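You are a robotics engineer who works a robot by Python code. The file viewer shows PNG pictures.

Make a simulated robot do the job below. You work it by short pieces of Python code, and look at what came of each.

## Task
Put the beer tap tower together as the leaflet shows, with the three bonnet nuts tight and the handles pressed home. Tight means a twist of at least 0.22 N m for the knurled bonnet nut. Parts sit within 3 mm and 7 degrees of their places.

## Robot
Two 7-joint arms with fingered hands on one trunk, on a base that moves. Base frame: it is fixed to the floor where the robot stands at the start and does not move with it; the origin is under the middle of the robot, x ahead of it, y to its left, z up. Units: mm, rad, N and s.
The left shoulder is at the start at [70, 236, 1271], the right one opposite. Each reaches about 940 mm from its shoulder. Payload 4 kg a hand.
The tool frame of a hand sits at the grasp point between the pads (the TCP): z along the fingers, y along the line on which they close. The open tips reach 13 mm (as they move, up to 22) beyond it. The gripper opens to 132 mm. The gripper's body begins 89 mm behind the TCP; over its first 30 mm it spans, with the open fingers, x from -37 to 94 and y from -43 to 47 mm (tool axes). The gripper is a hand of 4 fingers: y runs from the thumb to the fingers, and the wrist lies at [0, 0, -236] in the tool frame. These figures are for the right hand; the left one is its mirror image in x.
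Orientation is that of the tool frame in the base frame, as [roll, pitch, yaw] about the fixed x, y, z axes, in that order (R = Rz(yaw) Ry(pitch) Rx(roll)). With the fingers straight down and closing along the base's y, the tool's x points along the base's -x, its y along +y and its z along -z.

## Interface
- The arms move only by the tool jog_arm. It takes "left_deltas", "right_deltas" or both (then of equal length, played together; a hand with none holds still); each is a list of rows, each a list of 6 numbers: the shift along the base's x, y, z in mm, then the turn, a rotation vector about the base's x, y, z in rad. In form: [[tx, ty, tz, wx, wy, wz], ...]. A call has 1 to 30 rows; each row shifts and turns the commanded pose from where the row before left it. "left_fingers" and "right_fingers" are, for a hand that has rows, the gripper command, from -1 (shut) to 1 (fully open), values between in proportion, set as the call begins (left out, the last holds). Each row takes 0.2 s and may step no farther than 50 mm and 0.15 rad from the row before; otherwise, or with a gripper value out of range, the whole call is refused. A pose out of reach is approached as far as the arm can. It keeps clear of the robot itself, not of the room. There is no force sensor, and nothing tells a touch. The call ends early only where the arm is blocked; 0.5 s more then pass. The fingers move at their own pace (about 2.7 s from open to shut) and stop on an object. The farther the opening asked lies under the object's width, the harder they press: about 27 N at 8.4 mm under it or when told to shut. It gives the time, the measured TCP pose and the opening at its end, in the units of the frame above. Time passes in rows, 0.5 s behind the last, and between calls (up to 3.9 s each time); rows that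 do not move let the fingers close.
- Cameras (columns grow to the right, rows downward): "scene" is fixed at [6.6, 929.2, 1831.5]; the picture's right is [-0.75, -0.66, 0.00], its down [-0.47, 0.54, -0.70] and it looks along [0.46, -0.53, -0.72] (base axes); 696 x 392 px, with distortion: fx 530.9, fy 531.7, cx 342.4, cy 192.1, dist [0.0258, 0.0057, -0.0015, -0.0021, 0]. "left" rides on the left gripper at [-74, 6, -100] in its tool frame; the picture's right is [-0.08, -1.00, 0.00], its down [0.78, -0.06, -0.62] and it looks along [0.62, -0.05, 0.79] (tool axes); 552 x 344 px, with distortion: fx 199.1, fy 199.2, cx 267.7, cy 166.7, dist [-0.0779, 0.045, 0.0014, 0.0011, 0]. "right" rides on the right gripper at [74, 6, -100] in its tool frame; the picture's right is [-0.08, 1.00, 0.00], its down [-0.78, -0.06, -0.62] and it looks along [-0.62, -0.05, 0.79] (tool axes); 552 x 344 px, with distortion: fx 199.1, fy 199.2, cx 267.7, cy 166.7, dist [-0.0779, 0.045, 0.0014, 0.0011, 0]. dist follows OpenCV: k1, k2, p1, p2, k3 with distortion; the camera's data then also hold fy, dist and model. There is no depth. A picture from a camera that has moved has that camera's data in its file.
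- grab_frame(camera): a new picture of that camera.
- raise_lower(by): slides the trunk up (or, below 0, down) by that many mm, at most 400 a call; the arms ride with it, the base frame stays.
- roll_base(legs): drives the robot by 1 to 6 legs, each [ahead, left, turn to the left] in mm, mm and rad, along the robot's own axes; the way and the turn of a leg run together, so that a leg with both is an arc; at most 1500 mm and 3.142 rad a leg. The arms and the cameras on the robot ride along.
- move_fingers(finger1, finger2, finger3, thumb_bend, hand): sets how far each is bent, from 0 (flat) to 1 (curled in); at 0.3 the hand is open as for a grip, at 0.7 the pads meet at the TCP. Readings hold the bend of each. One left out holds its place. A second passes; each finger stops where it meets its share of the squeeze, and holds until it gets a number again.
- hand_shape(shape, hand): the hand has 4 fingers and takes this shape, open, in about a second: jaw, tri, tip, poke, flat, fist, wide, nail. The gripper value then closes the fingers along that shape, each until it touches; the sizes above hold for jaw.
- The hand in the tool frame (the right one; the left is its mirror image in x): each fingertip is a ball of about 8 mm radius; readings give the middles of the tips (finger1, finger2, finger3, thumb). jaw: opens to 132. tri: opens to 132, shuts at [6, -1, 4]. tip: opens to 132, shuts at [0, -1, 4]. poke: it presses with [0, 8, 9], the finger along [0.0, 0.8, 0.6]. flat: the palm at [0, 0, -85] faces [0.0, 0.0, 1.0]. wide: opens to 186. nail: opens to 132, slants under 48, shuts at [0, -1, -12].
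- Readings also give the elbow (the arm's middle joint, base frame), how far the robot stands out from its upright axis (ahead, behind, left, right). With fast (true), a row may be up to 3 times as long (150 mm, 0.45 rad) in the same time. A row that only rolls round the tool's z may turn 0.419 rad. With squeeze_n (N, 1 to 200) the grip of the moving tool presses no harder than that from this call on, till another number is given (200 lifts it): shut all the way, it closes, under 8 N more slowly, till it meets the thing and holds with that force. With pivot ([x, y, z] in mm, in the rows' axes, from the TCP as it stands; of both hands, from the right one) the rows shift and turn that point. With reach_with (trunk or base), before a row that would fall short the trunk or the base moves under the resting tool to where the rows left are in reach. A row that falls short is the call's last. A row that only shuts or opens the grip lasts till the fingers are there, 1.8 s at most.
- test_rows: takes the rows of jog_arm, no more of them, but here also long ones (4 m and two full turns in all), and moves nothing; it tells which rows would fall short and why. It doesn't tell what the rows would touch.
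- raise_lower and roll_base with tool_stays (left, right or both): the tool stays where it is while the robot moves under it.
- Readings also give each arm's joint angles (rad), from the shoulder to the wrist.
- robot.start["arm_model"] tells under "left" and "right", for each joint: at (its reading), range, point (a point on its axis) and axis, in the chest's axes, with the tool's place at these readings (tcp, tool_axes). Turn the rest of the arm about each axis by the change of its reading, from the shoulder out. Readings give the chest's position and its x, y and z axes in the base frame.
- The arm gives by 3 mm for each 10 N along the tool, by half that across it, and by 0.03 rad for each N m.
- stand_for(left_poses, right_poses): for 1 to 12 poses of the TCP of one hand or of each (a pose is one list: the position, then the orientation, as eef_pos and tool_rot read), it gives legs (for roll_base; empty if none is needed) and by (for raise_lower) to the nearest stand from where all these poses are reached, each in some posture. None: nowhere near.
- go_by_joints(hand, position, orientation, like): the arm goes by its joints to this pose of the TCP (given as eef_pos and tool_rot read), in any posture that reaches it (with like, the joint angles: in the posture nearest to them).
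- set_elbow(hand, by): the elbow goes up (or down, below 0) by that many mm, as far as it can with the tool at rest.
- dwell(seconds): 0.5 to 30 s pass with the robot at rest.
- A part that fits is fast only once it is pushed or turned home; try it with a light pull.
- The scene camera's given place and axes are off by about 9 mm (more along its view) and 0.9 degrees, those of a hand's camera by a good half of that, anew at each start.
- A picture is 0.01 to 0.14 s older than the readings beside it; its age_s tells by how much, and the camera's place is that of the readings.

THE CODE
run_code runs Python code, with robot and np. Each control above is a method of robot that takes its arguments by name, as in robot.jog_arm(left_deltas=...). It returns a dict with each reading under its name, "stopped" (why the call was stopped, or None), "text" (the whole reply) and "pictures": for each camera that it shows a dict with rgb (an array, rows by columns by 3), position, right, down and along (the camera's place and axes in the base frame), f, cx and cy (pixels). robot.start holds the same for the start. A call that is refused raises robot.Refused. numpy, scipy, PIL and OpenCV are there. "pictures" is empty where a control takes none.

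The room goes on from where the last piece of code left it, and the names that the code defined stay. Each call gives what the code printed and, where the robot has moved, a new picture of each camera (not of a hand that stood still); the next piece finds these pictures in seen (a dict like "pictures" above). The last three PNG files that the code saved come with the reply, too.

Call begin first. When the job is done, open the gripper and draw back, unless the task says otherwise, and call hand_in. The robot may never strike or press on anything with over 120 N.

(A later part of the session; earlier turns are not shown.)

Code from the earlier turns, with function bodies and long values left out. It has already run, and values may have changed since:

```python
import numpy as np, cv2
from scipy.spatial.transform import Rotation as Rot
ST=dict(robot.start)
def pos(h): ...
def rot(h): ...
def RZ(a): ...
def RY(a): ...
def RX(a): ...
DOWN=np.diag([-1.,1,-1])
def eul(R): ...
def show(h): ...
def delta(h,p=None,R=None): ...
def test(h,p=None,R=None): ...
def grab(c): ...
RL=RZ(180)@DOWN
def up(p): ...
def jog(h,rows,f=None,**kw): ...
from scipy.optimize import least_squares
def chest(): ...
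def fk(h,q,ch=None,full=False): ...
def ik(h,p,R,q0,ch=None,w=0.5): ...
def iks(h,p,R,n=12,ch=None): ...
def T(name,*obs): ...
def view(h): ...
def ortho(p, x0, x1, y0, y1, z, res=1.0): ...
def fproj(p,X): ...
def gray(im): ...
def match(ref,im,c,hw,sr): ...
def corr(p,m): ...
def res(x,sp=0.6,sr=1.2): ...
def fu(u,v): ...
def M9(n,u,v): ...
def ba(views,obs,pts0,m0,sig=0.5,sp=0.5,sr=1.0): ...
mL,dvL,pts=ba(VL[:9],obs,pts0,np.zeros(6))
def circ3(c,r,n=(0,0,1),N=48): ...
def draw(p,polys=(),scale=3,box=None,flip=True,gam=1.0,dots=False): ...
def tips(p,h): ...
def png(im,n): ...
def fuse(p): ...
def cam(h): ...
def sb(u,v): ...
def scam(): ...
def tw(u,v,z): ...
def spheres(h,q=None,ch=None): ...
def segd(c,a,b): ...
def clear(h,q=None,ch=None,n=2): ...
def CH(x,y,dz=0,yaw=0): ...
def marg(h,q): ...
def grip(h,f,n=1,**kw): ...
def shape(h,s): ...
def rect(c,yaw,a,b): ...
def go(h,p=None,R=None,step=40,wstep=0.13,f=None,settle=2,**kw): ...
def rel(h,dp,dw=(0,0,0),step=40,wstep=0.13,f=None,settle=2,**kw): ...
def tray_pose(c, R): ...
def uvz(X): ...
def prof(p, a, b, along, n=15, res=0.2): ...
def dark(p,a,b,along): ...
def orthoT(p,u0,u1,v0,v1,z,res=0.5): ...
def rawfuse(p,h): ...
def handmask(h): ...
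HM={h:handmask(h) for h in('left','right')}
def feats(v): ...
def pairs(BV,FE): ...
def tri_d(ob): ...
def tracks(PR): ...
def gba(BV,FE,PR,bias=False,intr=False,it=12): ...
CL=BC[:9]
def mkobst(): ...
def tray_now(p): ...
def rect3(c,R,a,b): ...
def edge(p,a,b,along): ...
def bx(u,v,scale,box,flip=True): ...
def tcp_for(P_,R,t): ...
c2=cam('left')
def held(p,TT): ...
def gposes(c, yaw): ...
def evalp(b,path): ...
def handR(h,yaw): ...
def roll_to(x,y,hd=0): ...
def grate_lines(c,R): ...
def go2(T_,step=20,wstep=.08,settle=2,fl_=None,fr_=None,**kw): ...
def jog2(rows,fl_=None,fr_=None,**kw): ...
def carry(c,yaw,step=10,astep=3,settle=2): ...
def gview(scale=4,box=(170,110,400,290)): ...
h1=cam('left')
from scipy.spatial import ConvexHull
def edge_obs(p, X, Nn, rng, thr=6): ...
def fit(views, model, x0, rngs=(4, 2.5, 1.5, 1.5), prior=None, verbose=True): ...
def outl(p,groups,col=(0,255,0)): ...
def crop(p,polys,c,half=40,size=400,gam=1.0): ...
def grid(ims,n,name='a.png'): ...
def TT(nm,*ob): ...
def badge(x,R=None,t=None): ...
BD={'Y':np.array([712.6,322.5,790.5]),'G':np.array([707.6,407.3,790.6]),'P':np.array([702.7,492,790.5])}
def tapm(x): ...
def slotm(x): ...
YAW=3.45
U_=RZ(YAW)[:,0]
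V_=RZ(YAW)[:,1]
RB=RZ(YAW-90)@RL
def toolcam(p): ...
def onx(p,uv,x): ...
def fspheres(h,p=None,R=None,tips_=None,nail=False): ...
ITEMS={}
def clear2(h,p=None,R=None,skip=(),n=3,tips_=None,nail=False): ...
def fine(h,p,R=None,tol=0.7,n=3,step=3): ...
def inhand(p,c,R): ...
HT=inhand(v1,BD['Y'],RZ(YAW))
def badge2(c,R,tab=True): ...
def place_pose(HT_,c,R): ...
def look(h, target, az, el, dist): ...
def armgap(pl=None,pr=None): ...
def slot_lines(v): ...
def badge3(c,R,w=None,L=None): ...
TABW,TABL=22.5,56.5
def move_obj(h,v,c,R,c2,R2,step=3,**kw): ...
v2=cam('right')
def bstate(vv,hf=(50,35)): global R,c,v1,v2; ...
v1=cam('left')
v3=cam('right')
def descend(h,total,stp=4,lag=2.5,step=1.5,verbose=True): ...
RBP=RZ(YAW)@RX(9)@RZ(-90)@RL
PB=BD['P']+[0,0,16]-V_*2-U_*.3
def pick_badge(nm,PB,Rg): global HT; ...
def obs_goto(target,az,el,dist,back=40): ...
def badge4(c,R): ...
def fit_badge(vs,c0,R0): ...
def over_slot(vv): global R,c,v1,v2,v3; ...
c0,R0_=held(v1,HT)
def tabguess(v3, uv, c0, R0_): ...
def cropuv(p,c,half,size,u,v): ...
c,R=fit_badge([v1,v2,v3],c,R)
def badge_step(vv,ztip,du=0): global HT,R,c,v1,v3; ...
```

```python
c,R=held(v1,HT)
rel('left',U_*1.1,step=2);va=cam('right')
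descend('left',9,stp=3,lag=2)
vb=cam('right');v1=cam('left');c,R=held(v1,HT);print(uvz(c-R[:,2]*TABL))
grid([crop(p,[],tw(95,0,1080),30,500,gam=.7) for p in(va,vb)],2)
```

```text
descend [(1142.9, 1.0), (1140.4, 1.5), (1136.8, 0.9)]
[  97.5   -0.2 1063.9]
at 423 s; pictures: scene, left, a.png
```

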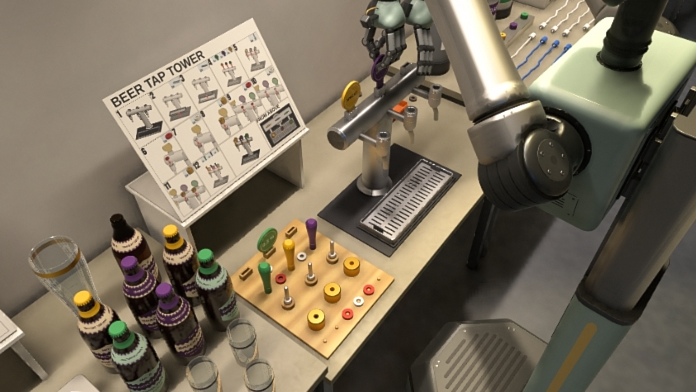

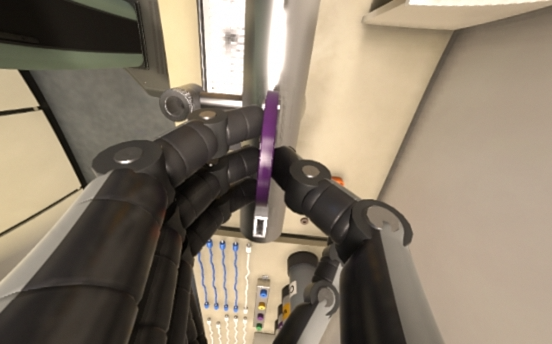

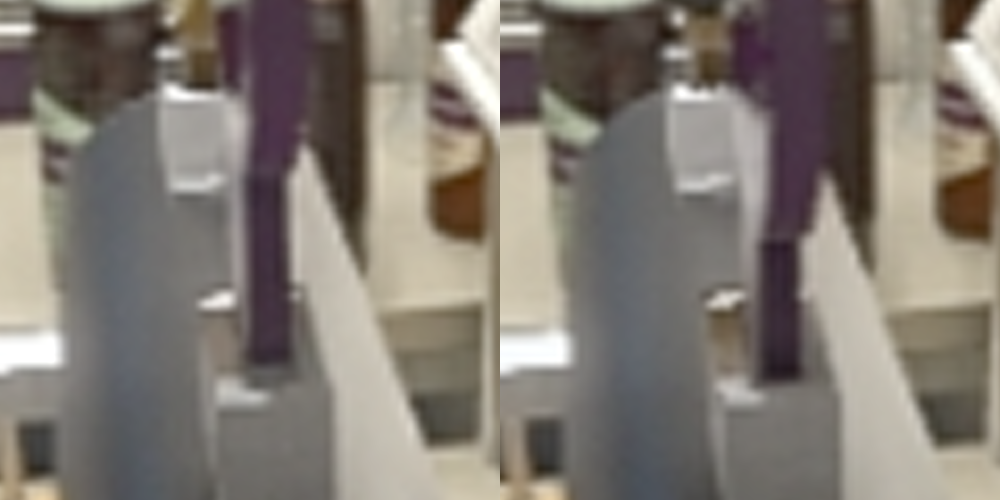

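```python
rel('left',-U_*1.5,step=2)
descend('left',20,lag=3.5);v1=cam('left');c,R=held(v1,HT);print(uvz(c-R[:,2]*TABL))
rel('left',[0,0,3],step=2);grip('left',-0.65,3)
rel('left',[0,0,50],step=12)
ITEMS['bP']=[(tw(95,a,1109-b_),tw(95,a,1109+b_),5) for a,b_ in((-28,12),(-20,22),(-10,28),(0,29),(10,28),(20,22),(28,12))]
go('right',[640,-280,1110],RZ(60)@RY(-25)@DOWN)
go('left',[650,330,1185],RB,settle=0)
PB=BD['G']+[0,0,17]-U_*.3
go('left',[670,400,930],RB)
go('left',PB+[-10,0,70],RB,step=25);go('left',PB+[0,0,36],RB,step=15);v=cam('left');print(clear('left'),clear2('left',skip=['bG']))
png(crop(v,outl(v,badge(np.r_[BD['G'],YAW,0,33.6,6])),BD['G'],90,400),'a.png')
```

```text
descend [(1133.7, 0.9), (1128.3, -0.5), (1125.1, 0.3), (1123.5, 2.7), (1123.0, 6.2)]
[  95.2   -0.7 1051. ]
NOTE: ["left hand out of reach, approached as far as the arm can: row 3 (row 3: the arm would meet the robot's body; short by 10.0 mm and 0.0 rad)"]
[(20, 'palm', 'shelf'), (47, 'cam', 'shelf')] [(20, 'palm', 'shelf'), (26, 'f4', 'shelf'), (31, 'f2', 'hY')]
at 442 s; pictures: scene, right, left, a.png
```

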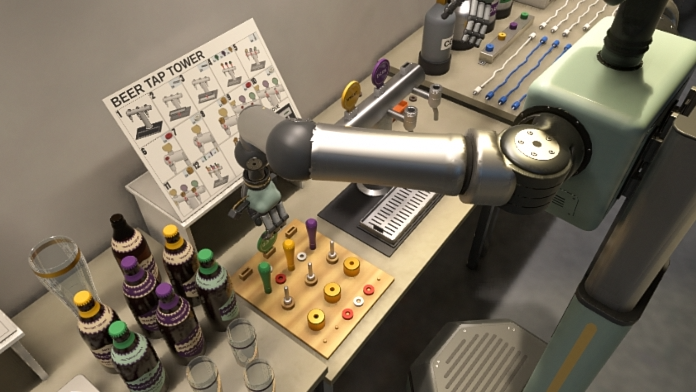

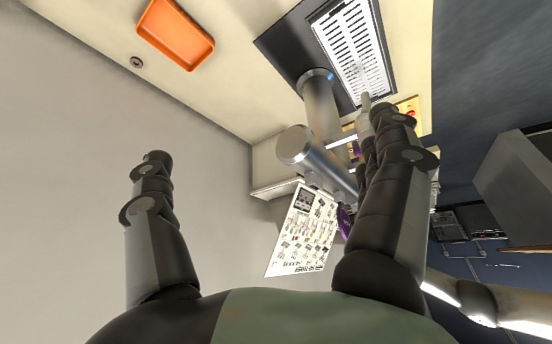

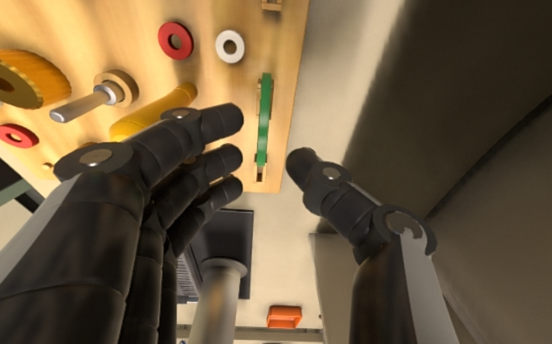

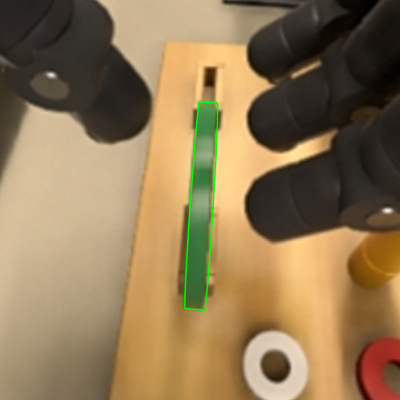

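```python
go('left',PB,RB,step=10);fine('left',PB,RB)
grip('left',-1,3,squeeze_n=15);show('left')
v1=cam('left');HT=inhand(v1,BD['G'],RZ(YAW))
rel('left',[0,0,32],step=4)
go('left',pos('left')+[-20,-10,60],step=20,settle=0)
go('left',[600,330,1165],step=35)
go('right',[600,-280,1110],RZ(30)@RY(-20)@DOWN)
roll_to(70,-170,0);show('left');show('right');print(clear2('left'))
go('left',[590,-100,1165],step=30)
p,R=place_pose(HT,tw(95,-120,1068.7+TABL+12),RZ(YAW))
go('left',p,R,step=15);show('left')
v2=obs_goto(tw(95,-120,1090),YAW+25,15,250,back=0)
```

```text
left pos [706.4 406.6 807.1] rot [180.    0.1 -86.6] gap 2.2 q [1.599, 0.663, -2.18, 1.26, -1.004, 0.192, -0.862] elb [469.3, 491.2, 1263.2] t 447.3
base [72.7, -173.4, -0.007]
left pos [ 560.5   93.9 1167.1] rot [-179.9    0.1  -86.5] gap 3.0 q [2.541, 0.707, -2.272, 1.892, -1.368, 0.651, -0.504] elb [317.0, 269.9, 1491.9] t 457.4
right pos [ 559.  -517.3 1109.7] rot [-179.6   19.9 -150.2] gap 131.6 q [2.276, 1.288, -1.937, 2.105, -1.405, 0.216, 0.319] elb [238.1, -735.8, 1344.5] t 457.4
[(77, 'f4', 'bY'), (90, 'f4', 'bP'), (98, 'f1', 'bY')]
left pos [ 669.5  -97.4 1154.3] rot [-179.9    0.1  -86.5] gap 1.6 q [2.278, 0.12, -2.21, 1.312, -1.253, 0.805, -0.408] elb [420.2, 78.9, 1482.9] t 461.3
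obs (72, 'f3', 'palm') [(62, 'f1', 'tapR')]
at 465 s; pictures: scene, right, left
```

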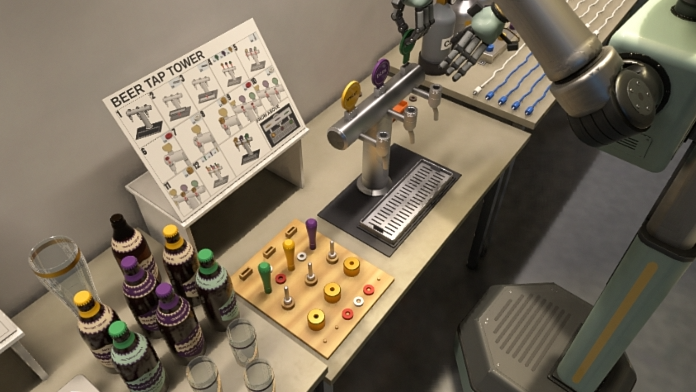

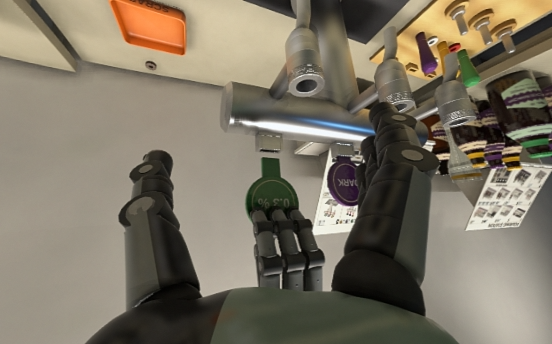

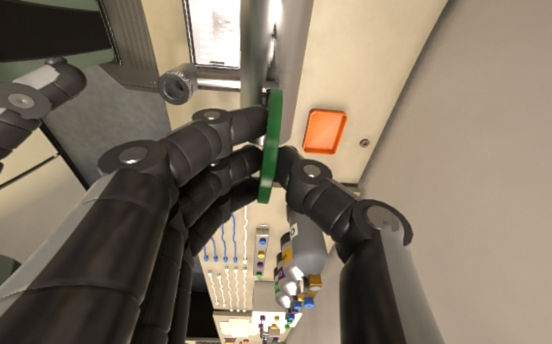

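```python
rel('right',[-10,-90,0],settle=0)
v3=obs_goto(tw(95,-120,1075),YAW+88,25,215)
v1=cam('left');c0,R0_=held(v1,HT);print(ST['left_fingertips'],ST['left_finger_gap'])
grid([crop(p,outl(p,badge4(c0,R0_))+slot_lines(-120),tw(95,-120,1100),hf,550,gam=.8) for p,hf in((v1,80),(v2,50),(v3,50))],3)
```

```text
obs (40, 'f3', 'f3') [(68, 'f1', 'barR')]
[[-22.3, 6.4, 5.1], [0.1, 7.9, 5.4], [23.4, 7.8, 5.0], [-0.1, -11.0, 3.6]] 1.6
at 470 s; pictures: scene, right, a.png
```

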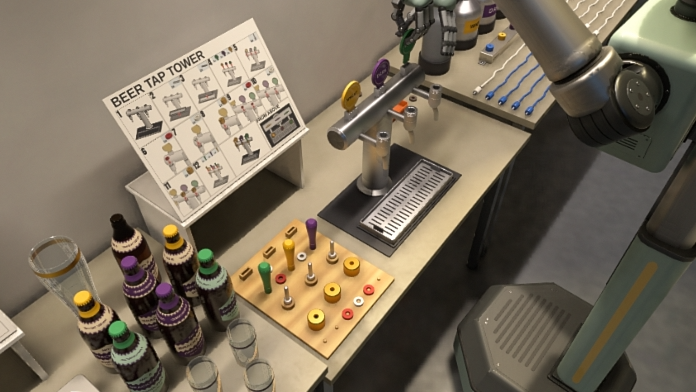

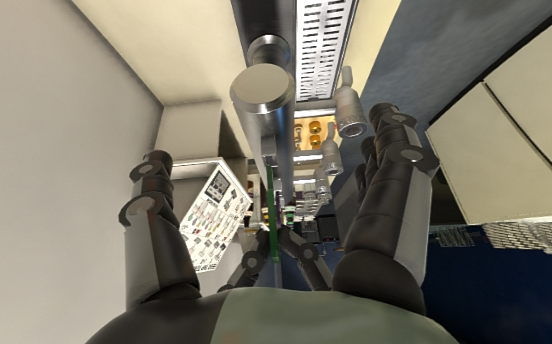

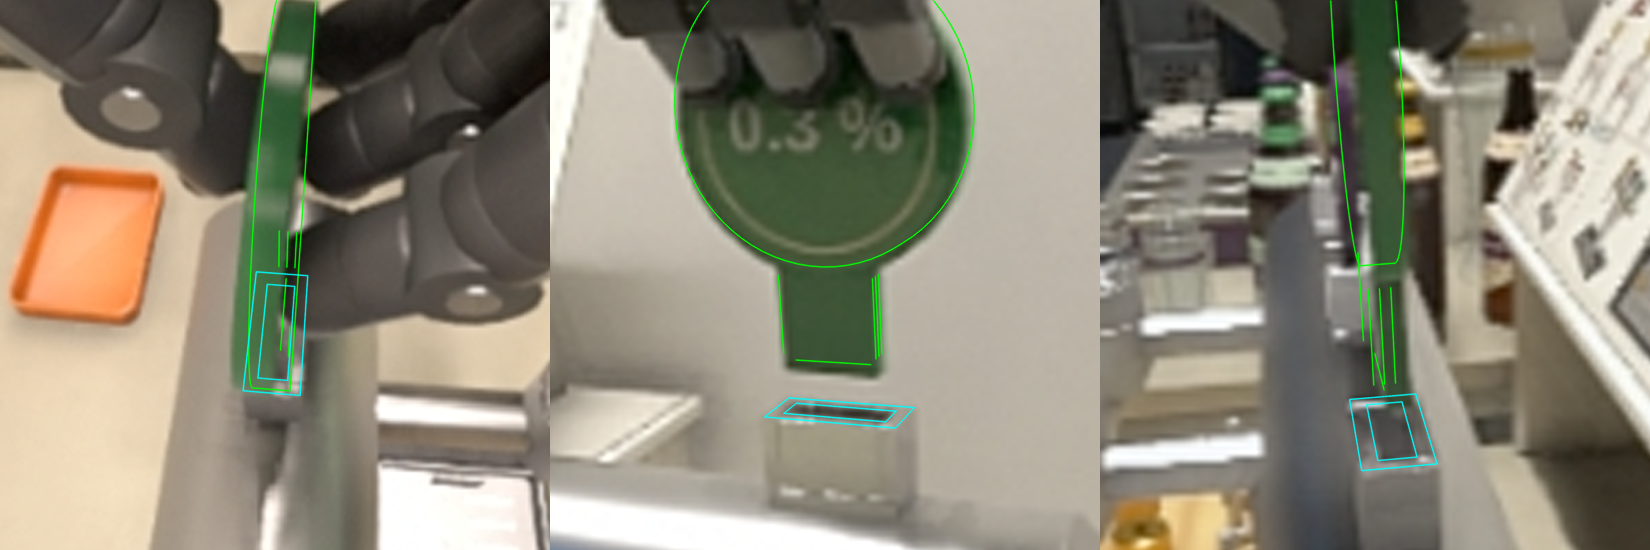

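```python
c0=c0+[0,0,-2.5]+U_*1.3;R0_=RZ(-2)@R0_
c,R=tabguess(v3,cropuv(v3,tw(95,-120,1100),50,550,1396-1100,392),c0,R0_)
c,R=fit_badge([v1,v2,v3],c,R)
grid([crop(p,outl(p,badge4(c,R))+slot_lines(-120),tw(95,-120,1100),hf,400,gam=.8) for p,hf in((v1,80),(v2,50),(v3,50))],3,'b.png')
badge_step(-120,1072.5)
```

```text
fit [-0.02, 1.01, -0.56, -1.05, -0.86, -0.27] n 197 med 0.28
tab tip [  96.6 -119.7 1078.3] rot [-1.1 -1.9 -2.1]
fit [-0.09, -1.06, 1.82, -2.34, -0.16, -0.33] n 127 med 0.25
tab tip [  95.7 -124.  1072.3] rot [-2.5 -0.3 -0.5]
held [  95.8 -120.6 1070.4]
at 471 s; pictures: scene, left, b.png, a.png
```

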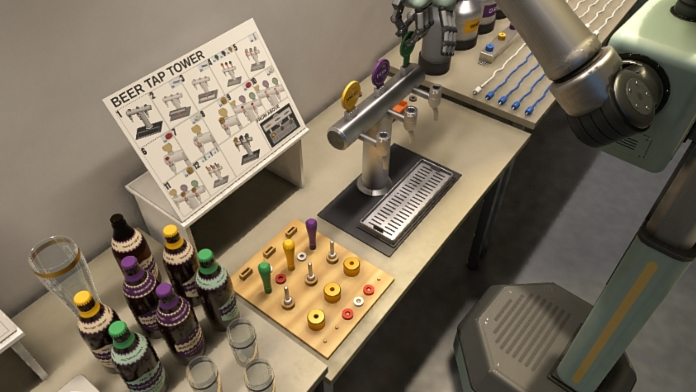

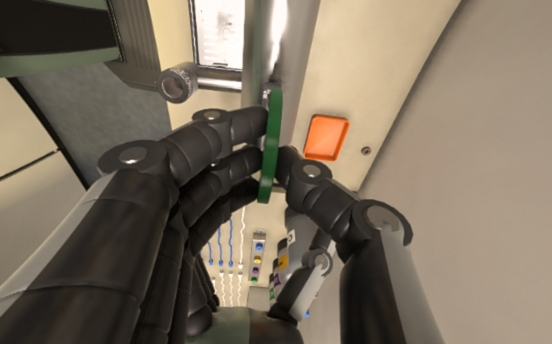

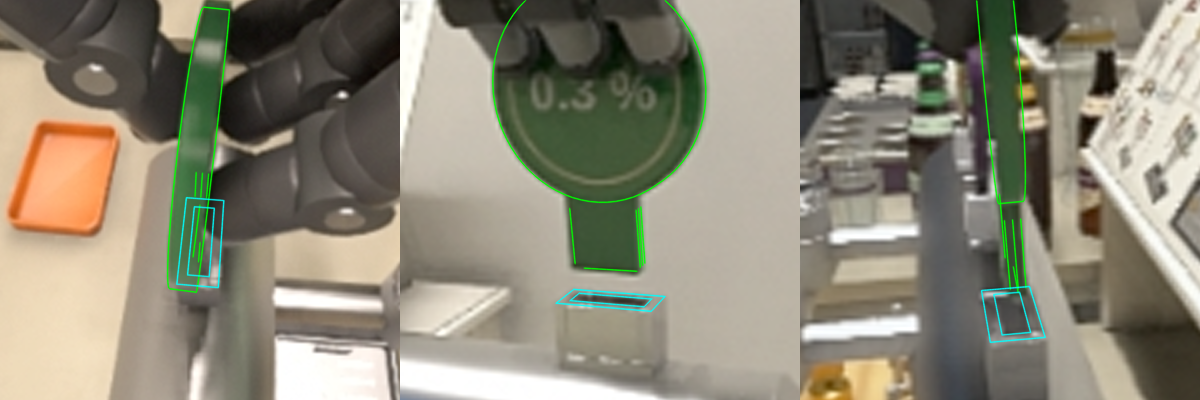

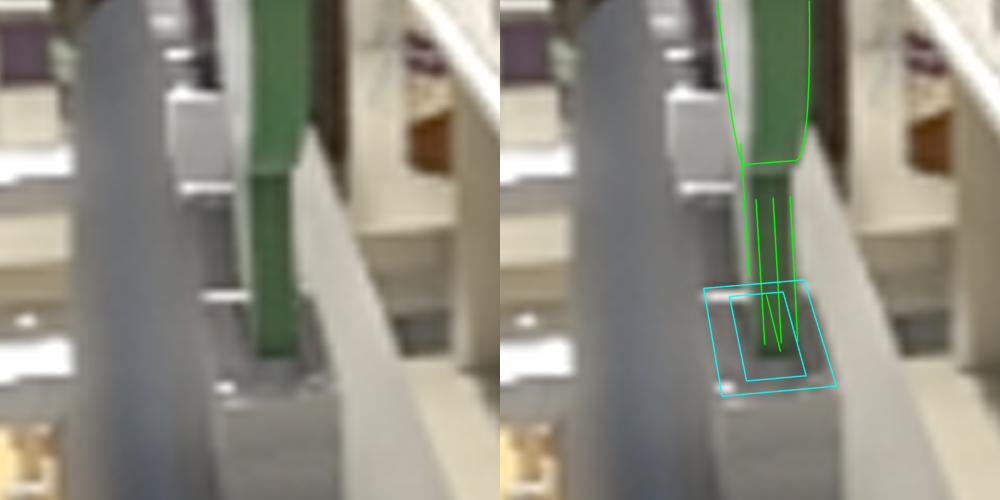

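```python
rel('left',-U_*.5+V_*.4,step=2)
descend('left',9,stp=3,lag=2)
vb=cam('right');v1=cam('left');c,R=held(v1,HT);print(uvz(c-R[:,2]*TABL))
grid([crop(p,[],tw(95,-120,1080),30,400,gam=.7) for p in(vb,)],1)
```

```text
descend [(1144.8, 1.4), (1141.8, 1.4), (1138.9, 1.5)]
[  95.6 -120.7 1062.8]
at 474 s; pictures: scene, left, a.png
```

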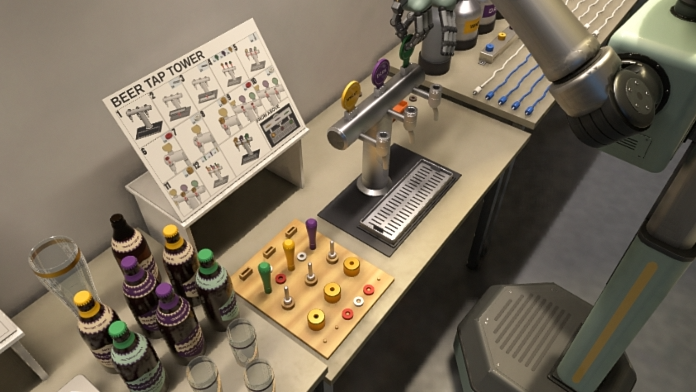

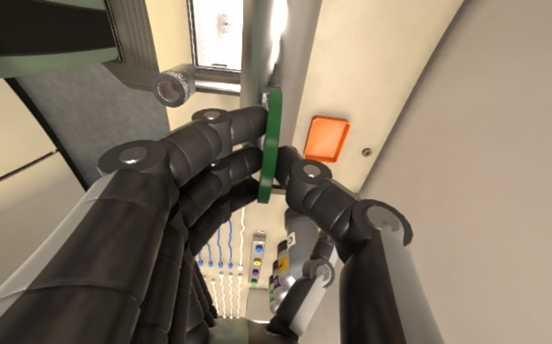

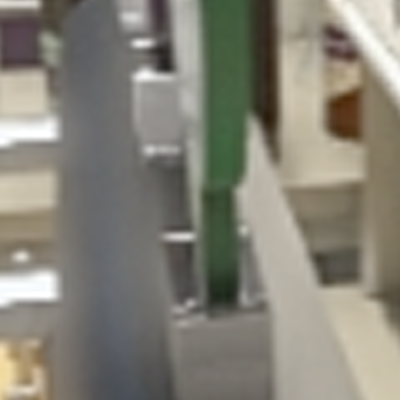

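```python
descend('left',20,lag=3.5);v1=cam('left');c,R=held(v1,HT);print(uvz(c-R[:,2]*TABL))
rel('left',[0,0,3],step=2);grip('left',-0.65,3)
rel('left',[0,0,55],step=12)
ITEMS['bG']=[(tw(95,-120+a,1109-b_),tw(95,-120+a,1109+b_),5) for a,b_ in((-28,12),(-20,22),(-10,28),(0,29),(10,28),(20,22),(28,12))]
go('left',[560,-60,1190],RB,settle=0)
go('left',[520,150,1160],RZ(-30)@RL)
go('right',[560,-300,1130],RZ(20)@RY(-20)@DOWN)
roll_to(30,100,0)
go('right',[500,0,1130],RZ(YAW)@RY(-25)@DOWN);w1=cam('right')
xs3=[fit([w1],lambda x:badge4(tw(95,x[0],x[1]),RZ(YAW)@RX(x[2]))[:1],[v_,1108,0],prior=[3,3,.1]) for v_ in(120,0,-120)]
png(draw(w1,scale=2.5,box=(60,40,500,280)),'a.png')
```

```text
descend [(1135.0, 0.1), (1130.7, -0.2), (1126.6, -0.3), (1125.0, 2.1), (1124.5, 5.6)]
[  96.1 -119.4 1049.6]
base [22.7, 98.3, -0.004]
fit [118.63, 1108.3, 0.0] n 28 med 0.2
fit [-1.17, 1107.47, 0.0] n 38 med 0.08
fit [-121.01, 1107.13, 0.0] n 38 med 0.1
at 494 s; pictures: scene, right, left, a.png
```

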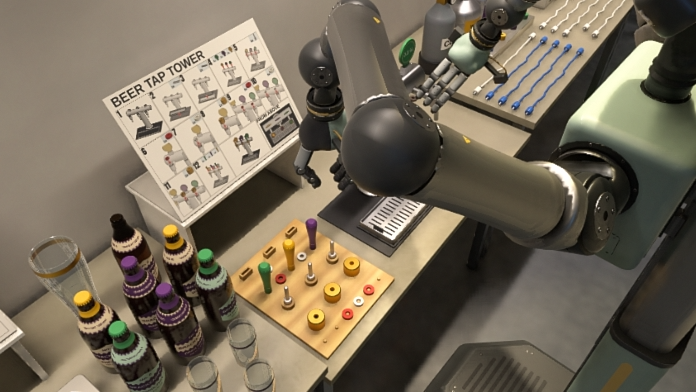

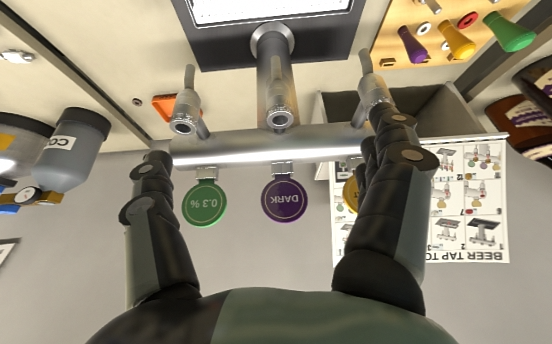

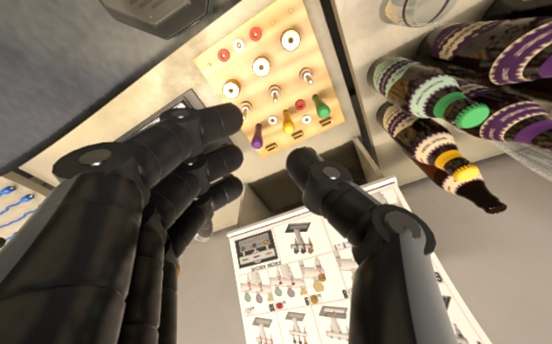

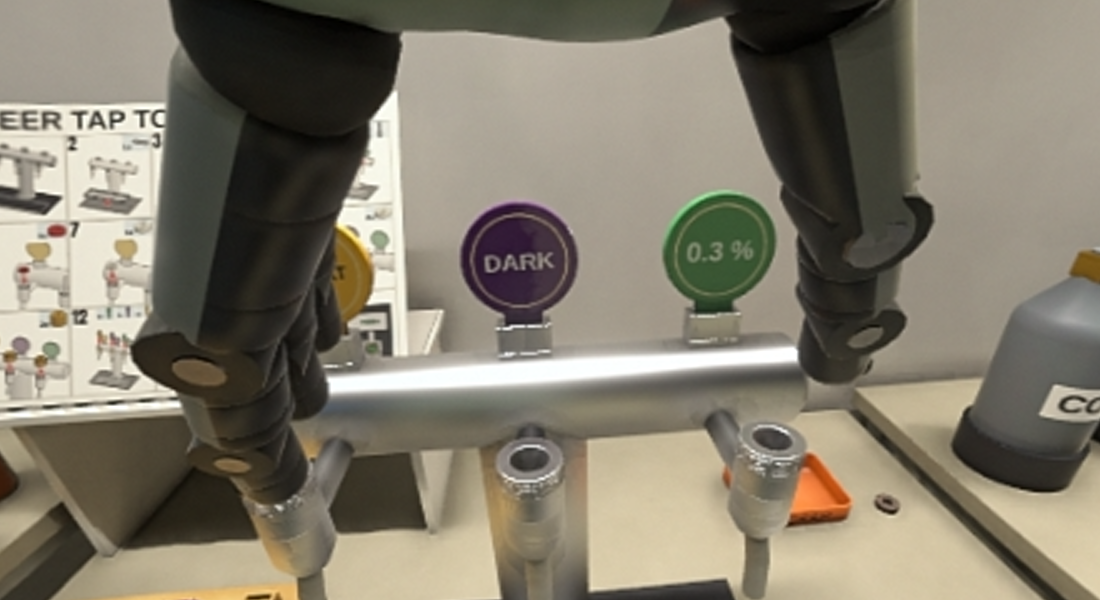

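```python
go('right',[470,-150,1110],RZ(20)@RY(-15)@DOWN)
shape('left','jaw')
go('left',[480,380,1000],RL)
LV=[]
for p,R in[([545,390,860],RZ(3)@RL),([490,390,810],RZ(3)@RY(-22)@RL),([545,330,875],RZ(-80)@RL),([545,420,875],RZ(-70)@RL),([530,400,875],RZ(60)@RL)]:
    print(clear2('left',p,R,n=2))
    go('left',p,R);LV.append(cam('left'))
go('left',[500,380,900],RL)
png(draw(LV[1],scale=5,box=(140,80,440,330)),'a.png');png(draw(LV[0],scale=4,box=(140,80,440,330)),'b.png');png(draw(LV[3],scale=3,box=(140,100,440,344)),'c.png')
```

```text
[(51, 'f3', 'hP'), (72, 'f2', 'hP')]
[(98, 'f3', 'hP'), (120, 'f2', 'hP')]
[(36, 'f4', 'hP'), (55, 'f4', 'hY')]
[(43, 'f4', 'hG'), (45, 'f4', 'hY')]
[(35, 'f3', 'hY'), (50, 'f2', 'hY')]
at 514 s; pictures: scene, right, left, a.png, b.png, c.png
```

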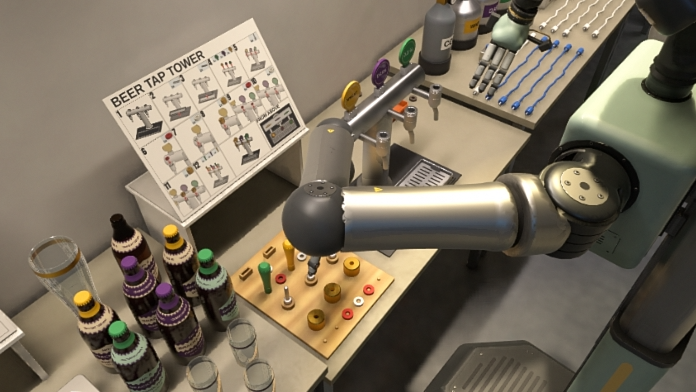

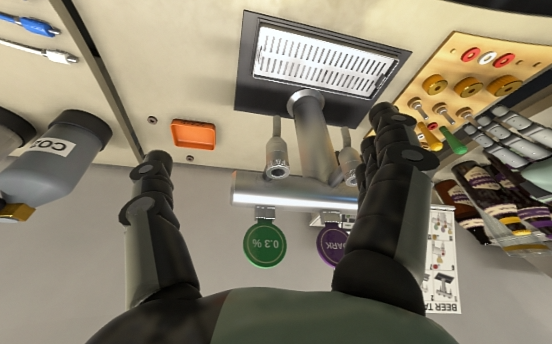

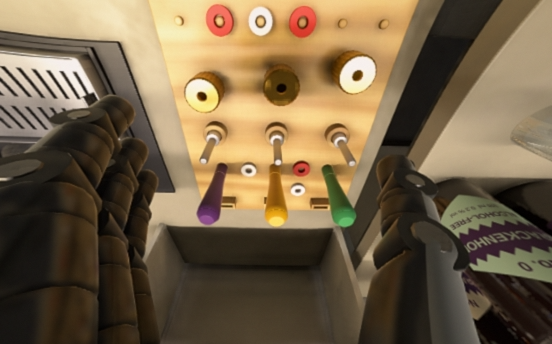

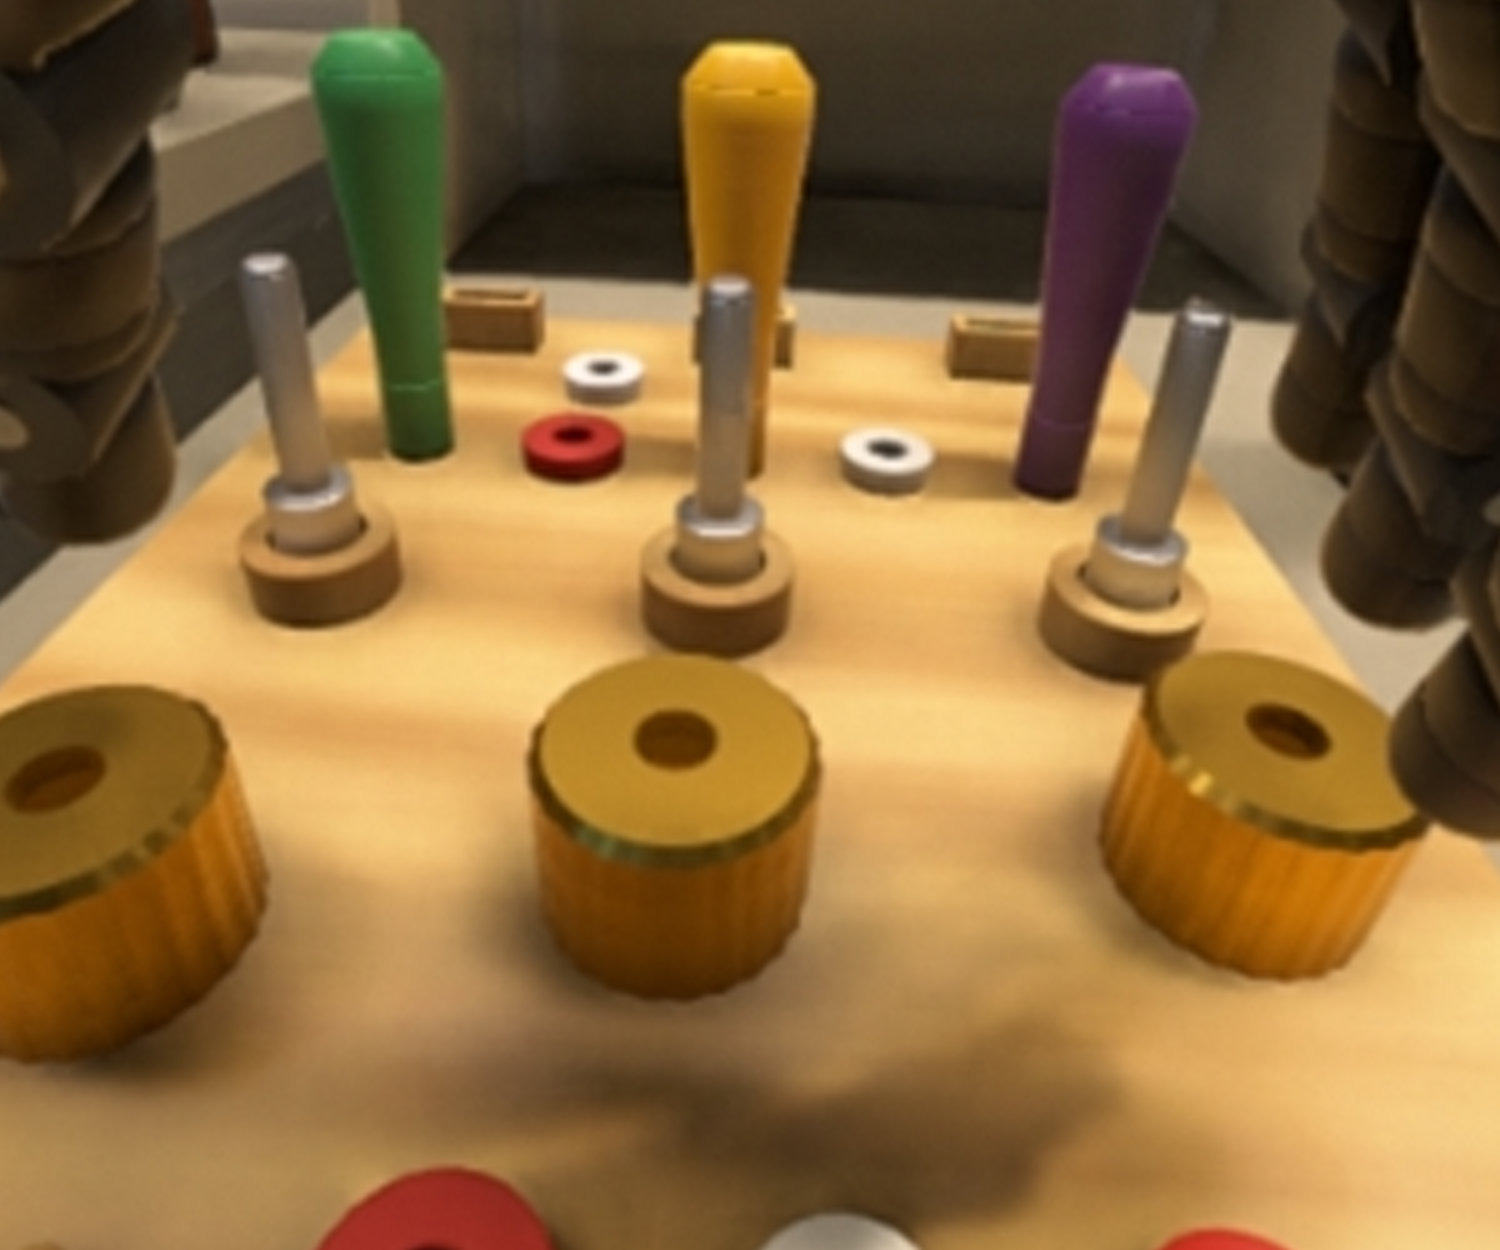

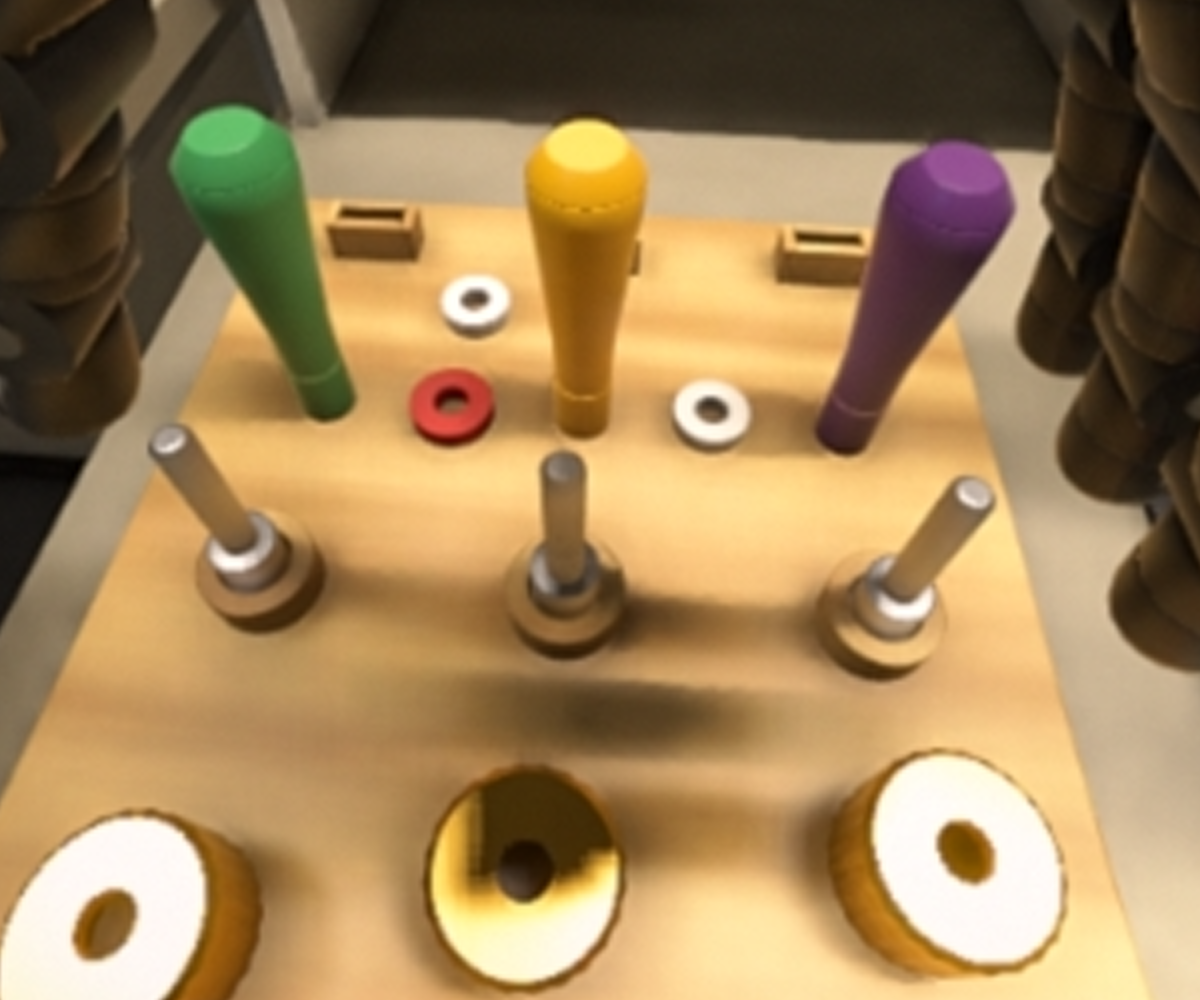

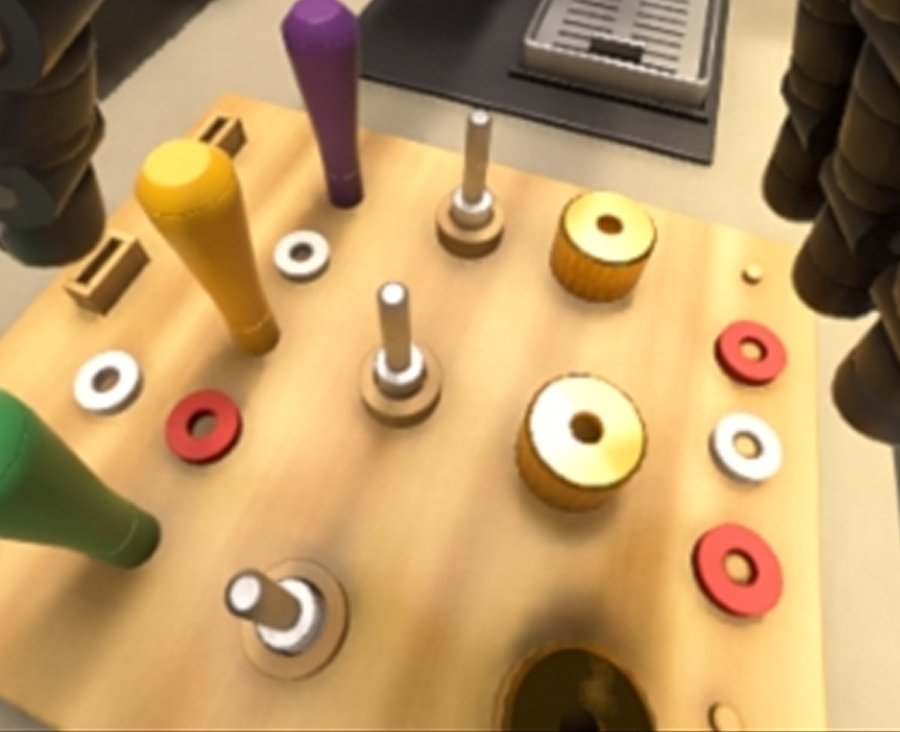

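```python
Bx=(140,80)
lt=[TT('lever',(LV[1],bx(*a,5,Bx)),(LV[0],bx(*b_,4,Bx)),(LV[3],bx(*c_,3,(140,100)))) for a,b_,c_ in(((267,261),(171,438),(245,592)),((729,285),(563,465),(393,293)),((1204,313),(972,493),(479,117)))]
def cyl_sides(p,a,b_,r,n=16):
    a=np.array(a,float);b_=np.array(b_,float);d=(b_-a)/np.linalg.norm(b_-a);w=p['position']-a;w=w-d*(w@d);L=np.linalg.norm(w);w/=L;s_=np.cross(d,w)
    ca=r/L;sa=np.sqrt(max(1-ca*ca,0))
    return [np.linspace(a,b_,n)+r*(w*ca+s_*sa*k) for k in(1,-1)]
def fitv(views,model,x0,rngs=(3,2,1.5,1.5),prior=None,verbose=True):
    # like fit, but the model may depend on the view: model(x,p) -> list of 3D polylines or ('hull',pts[,mask])
    x=np.array(x0,float);xp=x.copy()
    norm=lambda g:g if isinstance(g,tuple) else('line',g)
    for rng in rngs:
        ob=[]
        for p in views:
            o=[]
            for gi,g in enumerate(map(norm,model(x,p))):
                X=g[1];uv=fproj(p,X)
                if (uv<-900).any(): continue
                if g[0]=='hull': idx=ConvexHull(uv).vertices;tg=np.roll(uv[idx],-1,0)-np.roll(uv[idx],1,0)
                else: idx=np.arange(len(X));tg=np.gradient(uv,axis=0)
                Nn=np.c_[tg[:,1],-tg[:,0]];Nn/=np.linalg.norm(Nn,axis=1,keepdims=True)+1e-9
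                q,w=edge_obs(p,X[idx],Nn,rng)
                if len(g)>2: w=w*g[2](p,X[idx])
                k=w>0
                if k.any(): o.append((gi,idx[k],q[k],Nn[k],np.sqrt(w[k])))
            ob.append((p,o))
        def res(x):
            r=[]
            for p,o in ob:
                G=list(map(norm,model(x,p)));r+=[((fproj(p,G[gi][1][idx])-q)*Nn).sum(1)*w for gi,idx,q,Nn,w in o]
            return np.concatenate(r+([(x-xp)/np.array(prior)*0.3] if prior is not None else []))
        s=least_squares(res,x,loss='cauchy',f_scale=max(0.3,rng/6),max_nfev=25);x=s.x
    if verbose: print('fit',np.round(x,2).tolist(),'n',len(s.fun),'med',round(float(np.median(np.abs(s.fun))),2))
    return x
def ol(p,G,col=(0,255,0)): return outl(p,[g if isinstance(g,tuple) else('line',g) for g in G],col)
def levm(x,p):
    a=np.array([x[0],x[1],0.])
    return cyl_sides(p,a+[0,0,x[5]+10],a+[0,0,x[2]-3],x[3])+[('hull',np.vstack([circ3(a+[0,0,x[5]-1],x[4])[:-1],circ3(a+[0,0,x[5]-8],x[4])[:-1]]))]
LEV=[fitv(LV,levm,[a[0],a[1],a[2],4.5,8.5,756],prior=[3,3,.1,2,2,4]) for a in lt]
def washm(x,p):
    c=np.array(x[:3]);return [('hull',np.vstack([circ3(c,x[3])[:-1],circ3(c-[0,0,x[5]],x[3])[:-1]])),circ3(c,x[4],N=30)]
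WS={}
for nm,k,R_ in(('R1',0,13.5),('W1',1,12.5),('R2',2,13.5),('W3',3,12.5),('R3',4,13.5),('W2',5,12.5)):
    vs=[v for v in LV+[CL[4],CL[1],h1,c2] if HM['left'][tuple(np.clip(fproj(v,pts[k])[0][::-1].astype(int),0,[343,551]))]>0]
    WS[nm]=fitv(vs,washm,[pts[k][0]+.5,pts[k][1]-1.5,740,R_,5.5,6],rngs=(4,2.5,1.5,1.5),prior=[4,4,4,2,2,2])
def nutm(x,p):
    c=np.array(x[:3]);return [('hull',np.vstack([circ3(c-[0,0,1.5],x[3])[:-1],circ3(c-[0,0,x[5]],x[3])[:-1]])),circ3(c,x[4],N=30)]
NU=[fitv(LV+[CL[4],CL[1]],nutm,[pts[k][0]+.5,pts[k][1]-1.5,763,19.5,5.5,30],rngs=(4,2.5,1.5,1.5),prior=[4,4,4,2,2,3]) for k in(6,7,8)]
ims=[]
for p in(LV[1],LV[3]):
    ims+=[crop(p,ol(p,levm(LEV[1],p)),LEV[1][:3]-[0,0,30],45,360),crop(p,ol(p,washm(WS['R3'],p)),WS['R3'][:3],20,360),crop(p,ol(p,washm(WS['W2'],p)),WS['W2'][:3],20,360),crop(p,ol(p,washm(WS['W1'],p)),WS['W1'][:3],25,360),crop(p,ol(p,nutm(NU[1],p)),NU[1][:3]-[0,0,10],45,360)]
grid(ims,5)
```

```text
lever [563.3 483.5 806.6] [[-0.4, -0.2], [0.6, 0.0], [-0.0, 0.2]]
lever [568.3 399.3 806.4] [[-0.2, -0.1], [0.4, -0.2], [0.1, 0.3]]
lever [573.1 315.3 806.4] [[0.1, -0.3], [0.3, 0.3], [-0.2, 0.3]]
fit [563.22, 483.61, 806.58, 4.83, 9.27, 754.43] n 308 med 0.27
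fit [568.68, 399.14, 806.42, 4.85, 9.2, 752.16] n 337 med 0.25
fit [572.56, 315.03, 806.37, 4.75, 9.39, 756.07] n 373 med 0.37
fit [437.76, 412.85, 741.83, 13.38, 5.57, 8.35] n 365 med 0.27
fit [440.04, 369.64, 740.18, 11.99, 5.47, -0.94] n 475 med 0.35
fit [442.88, 328.41, 741.35, 13.57, 3.58, 6.82] n 419 med 0.27
fit [673.14, 446.6, 742.07, 12.02, 4.99, 0.43] n 571 med 0.17
fit [628.13, 444.81, 741.63, 13.48, 5.49, 6.8] n 572 med 0.15
fit [635.68, 361.54, 741.77, 11.88, 5.31, 0.36] n 728 med 0.21
fit [478.67, 475.93, 764.14, 18.88, 5.63, 36.11] n 405 med 0.27
fit [499.49, 397.13, 763.75, 18.73, 5.58, 32.34] n 478 med 0.33
fit [513.57, 309.18, 764.61, 19.49, 5.56, 31.28] n 492 med 0.35
at 514 s; pictures: a.png
```

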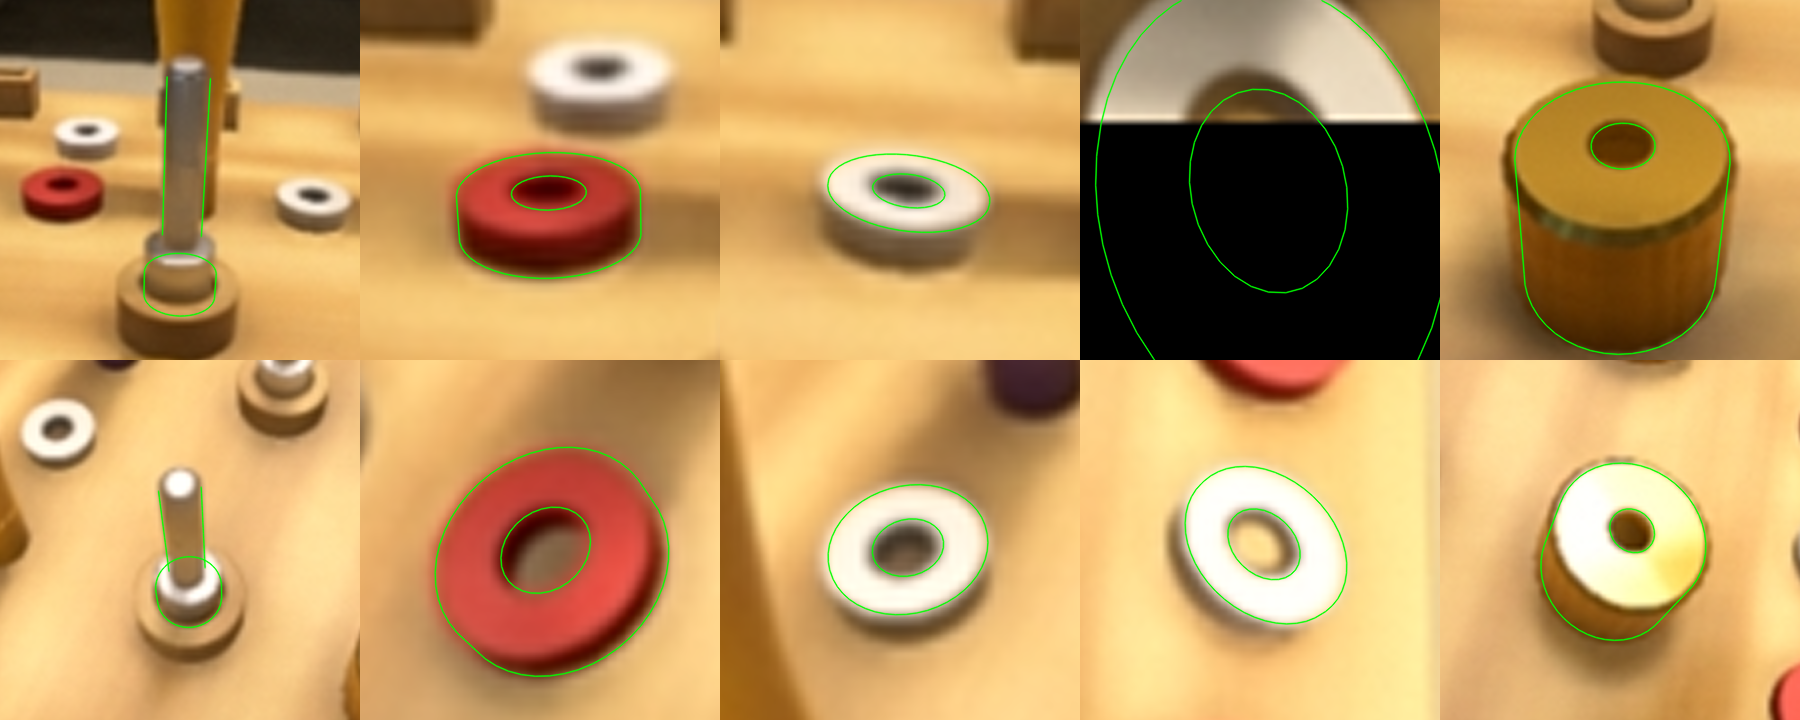

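```python
LEVP=[np.array([563.25,483.55,806.5]),np.array([568.4,399.2,806.5]),np.array([572.9,315.2,806.5])]
for k in range(3):
    ITEMS['lev%d'%k]=[(np.r_[LEVP[k][:2],735],LEVP[k]-[0,0,4],5),(np.r_[LEVP[k][:2],735],np.r_[LEVP[k][:2],736],15)]
    ITEMS['nut%d'%k]=[(NU[k][:3]+[12*np.cos(a),12*np.sin(a),-8],NU[k][:3]+[12*np.cos(a),12*np.sin(a),-25],8) for a in np.arange(8)*np.pi/4]
shape('left','tip')
RLV=RZ(YAW)@RX(-4.5)@RL
PIN=np.array([0,-1.0,4.])
def hover_lever(k):
    global PB
    PB=LEVP[k]-[0,0,11]-RLV@PIN
    go('left',np.r_[PB[:2]-[20,0],900],RLV,f=-0.62)
    go('left',PB+[0,0,30],RLV,step=15);v=fine('left',PB+[0,0,28],RLV)
    print(clear2('left',PB,RLV,skip=['lev%d'%k]))
    x=fitv([v],levm,[*LEVP[k],4.8,9.2,758],prior=[.01,2,.01,.1,.1,.1])
    png(crop(v,ol(v,levm([*LEVP[k],4.8,9.2,758],v))+[(circ3(LEVP[k],4),(255,0,0))],LEVP[k],50,450),'a.png')
hover_lever(2)
```

```text
[(31, 'f4', 'lev1'), (45, 'f2', 'hP'), (47, 'f4', 'hP')]
fit [572.9, 315.34, 806.5, 4.88, 8.85, 761.32] n 77 med 0.11
at 520 s; pictures: scene, left, a.png
```

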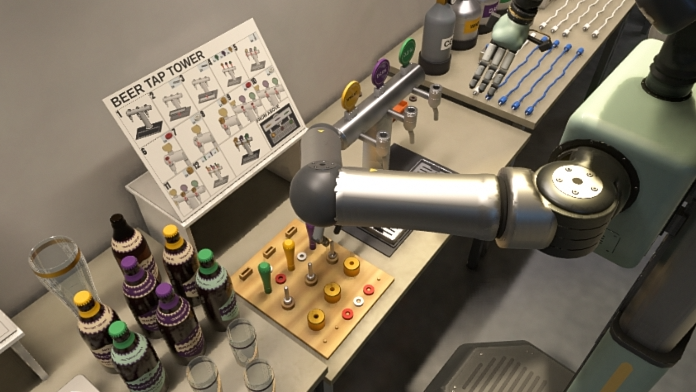

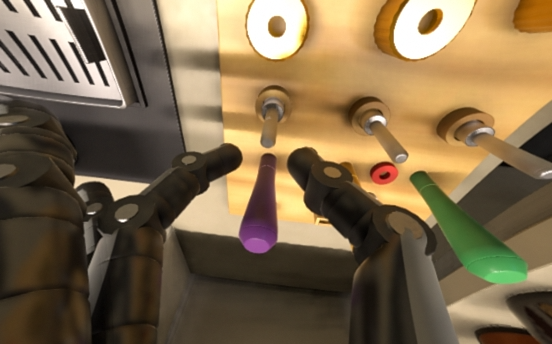

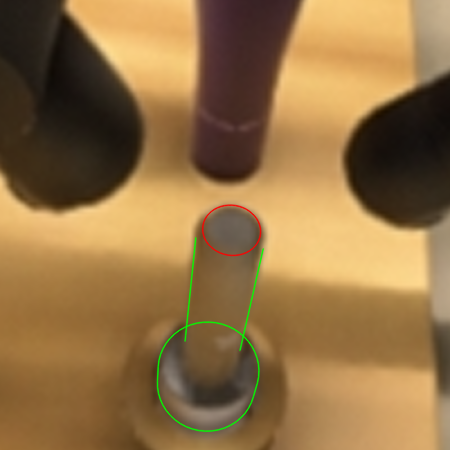

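```python
LEVL=72.5
def levm2(c,d,p):
    # c: top of the stem, d: unit axis pointing down
    return cyl_sides(p,c+d*20,c+d*44,4.85)+[('hull',np.vstack([circ3(c+d*49.5,9.1,d)[:-1],circ3(c+d*(LEVL-.5),9.1,d)[:-1]]))]
def pick_lever(k,sq=12):
    global HT,v1
    go('left',PB,RLV,step=8);fine('left',PB,RLV,tol=0.6)
    grip('left',-1,4,squeeze_n=sq);show('left');print(ST['left_fingertips'])
    v0=cam('left');HT=inhand(v0,LEVP[k],np.eye(3))
    rel('left',[0,0,25],step=4);v1=cam('left');show('left')
    grid([crop(p,ol(p,levm2(held(p,HT)[0],-held(p,HT)[1][:,2],p)),held(p,HT)[0]-[0,0,25],50,450) for p in(v0,v1)],2)
pick_lever(2)
```

```text
left pos [573.2 313.7 798.3] rot [176.   -0.1   3.4] gap 6.4 q [1.511, 0.632, -2.011, 1.534, -1.031, 0.003, 0.969] elb [391.4, 515.1, 1244.3] t 525.8
[[-23.1, 89.1, -0.8], [-0.9, 11.3, 4.8], [23.4, 85.2, 1.2], [-0.4, -11.9, 3.4]]
left pos [573.  314.6 823.5] rot [176.   -0.1   3.4] gap 5.6 q [1.552, 0.654, -1.99, 1.578, -1.077, 0.016, 0.986] elb [392.7, 522.2, 1257.4] t 528.1
at 528 s; pictures: scene, left, a.png
```

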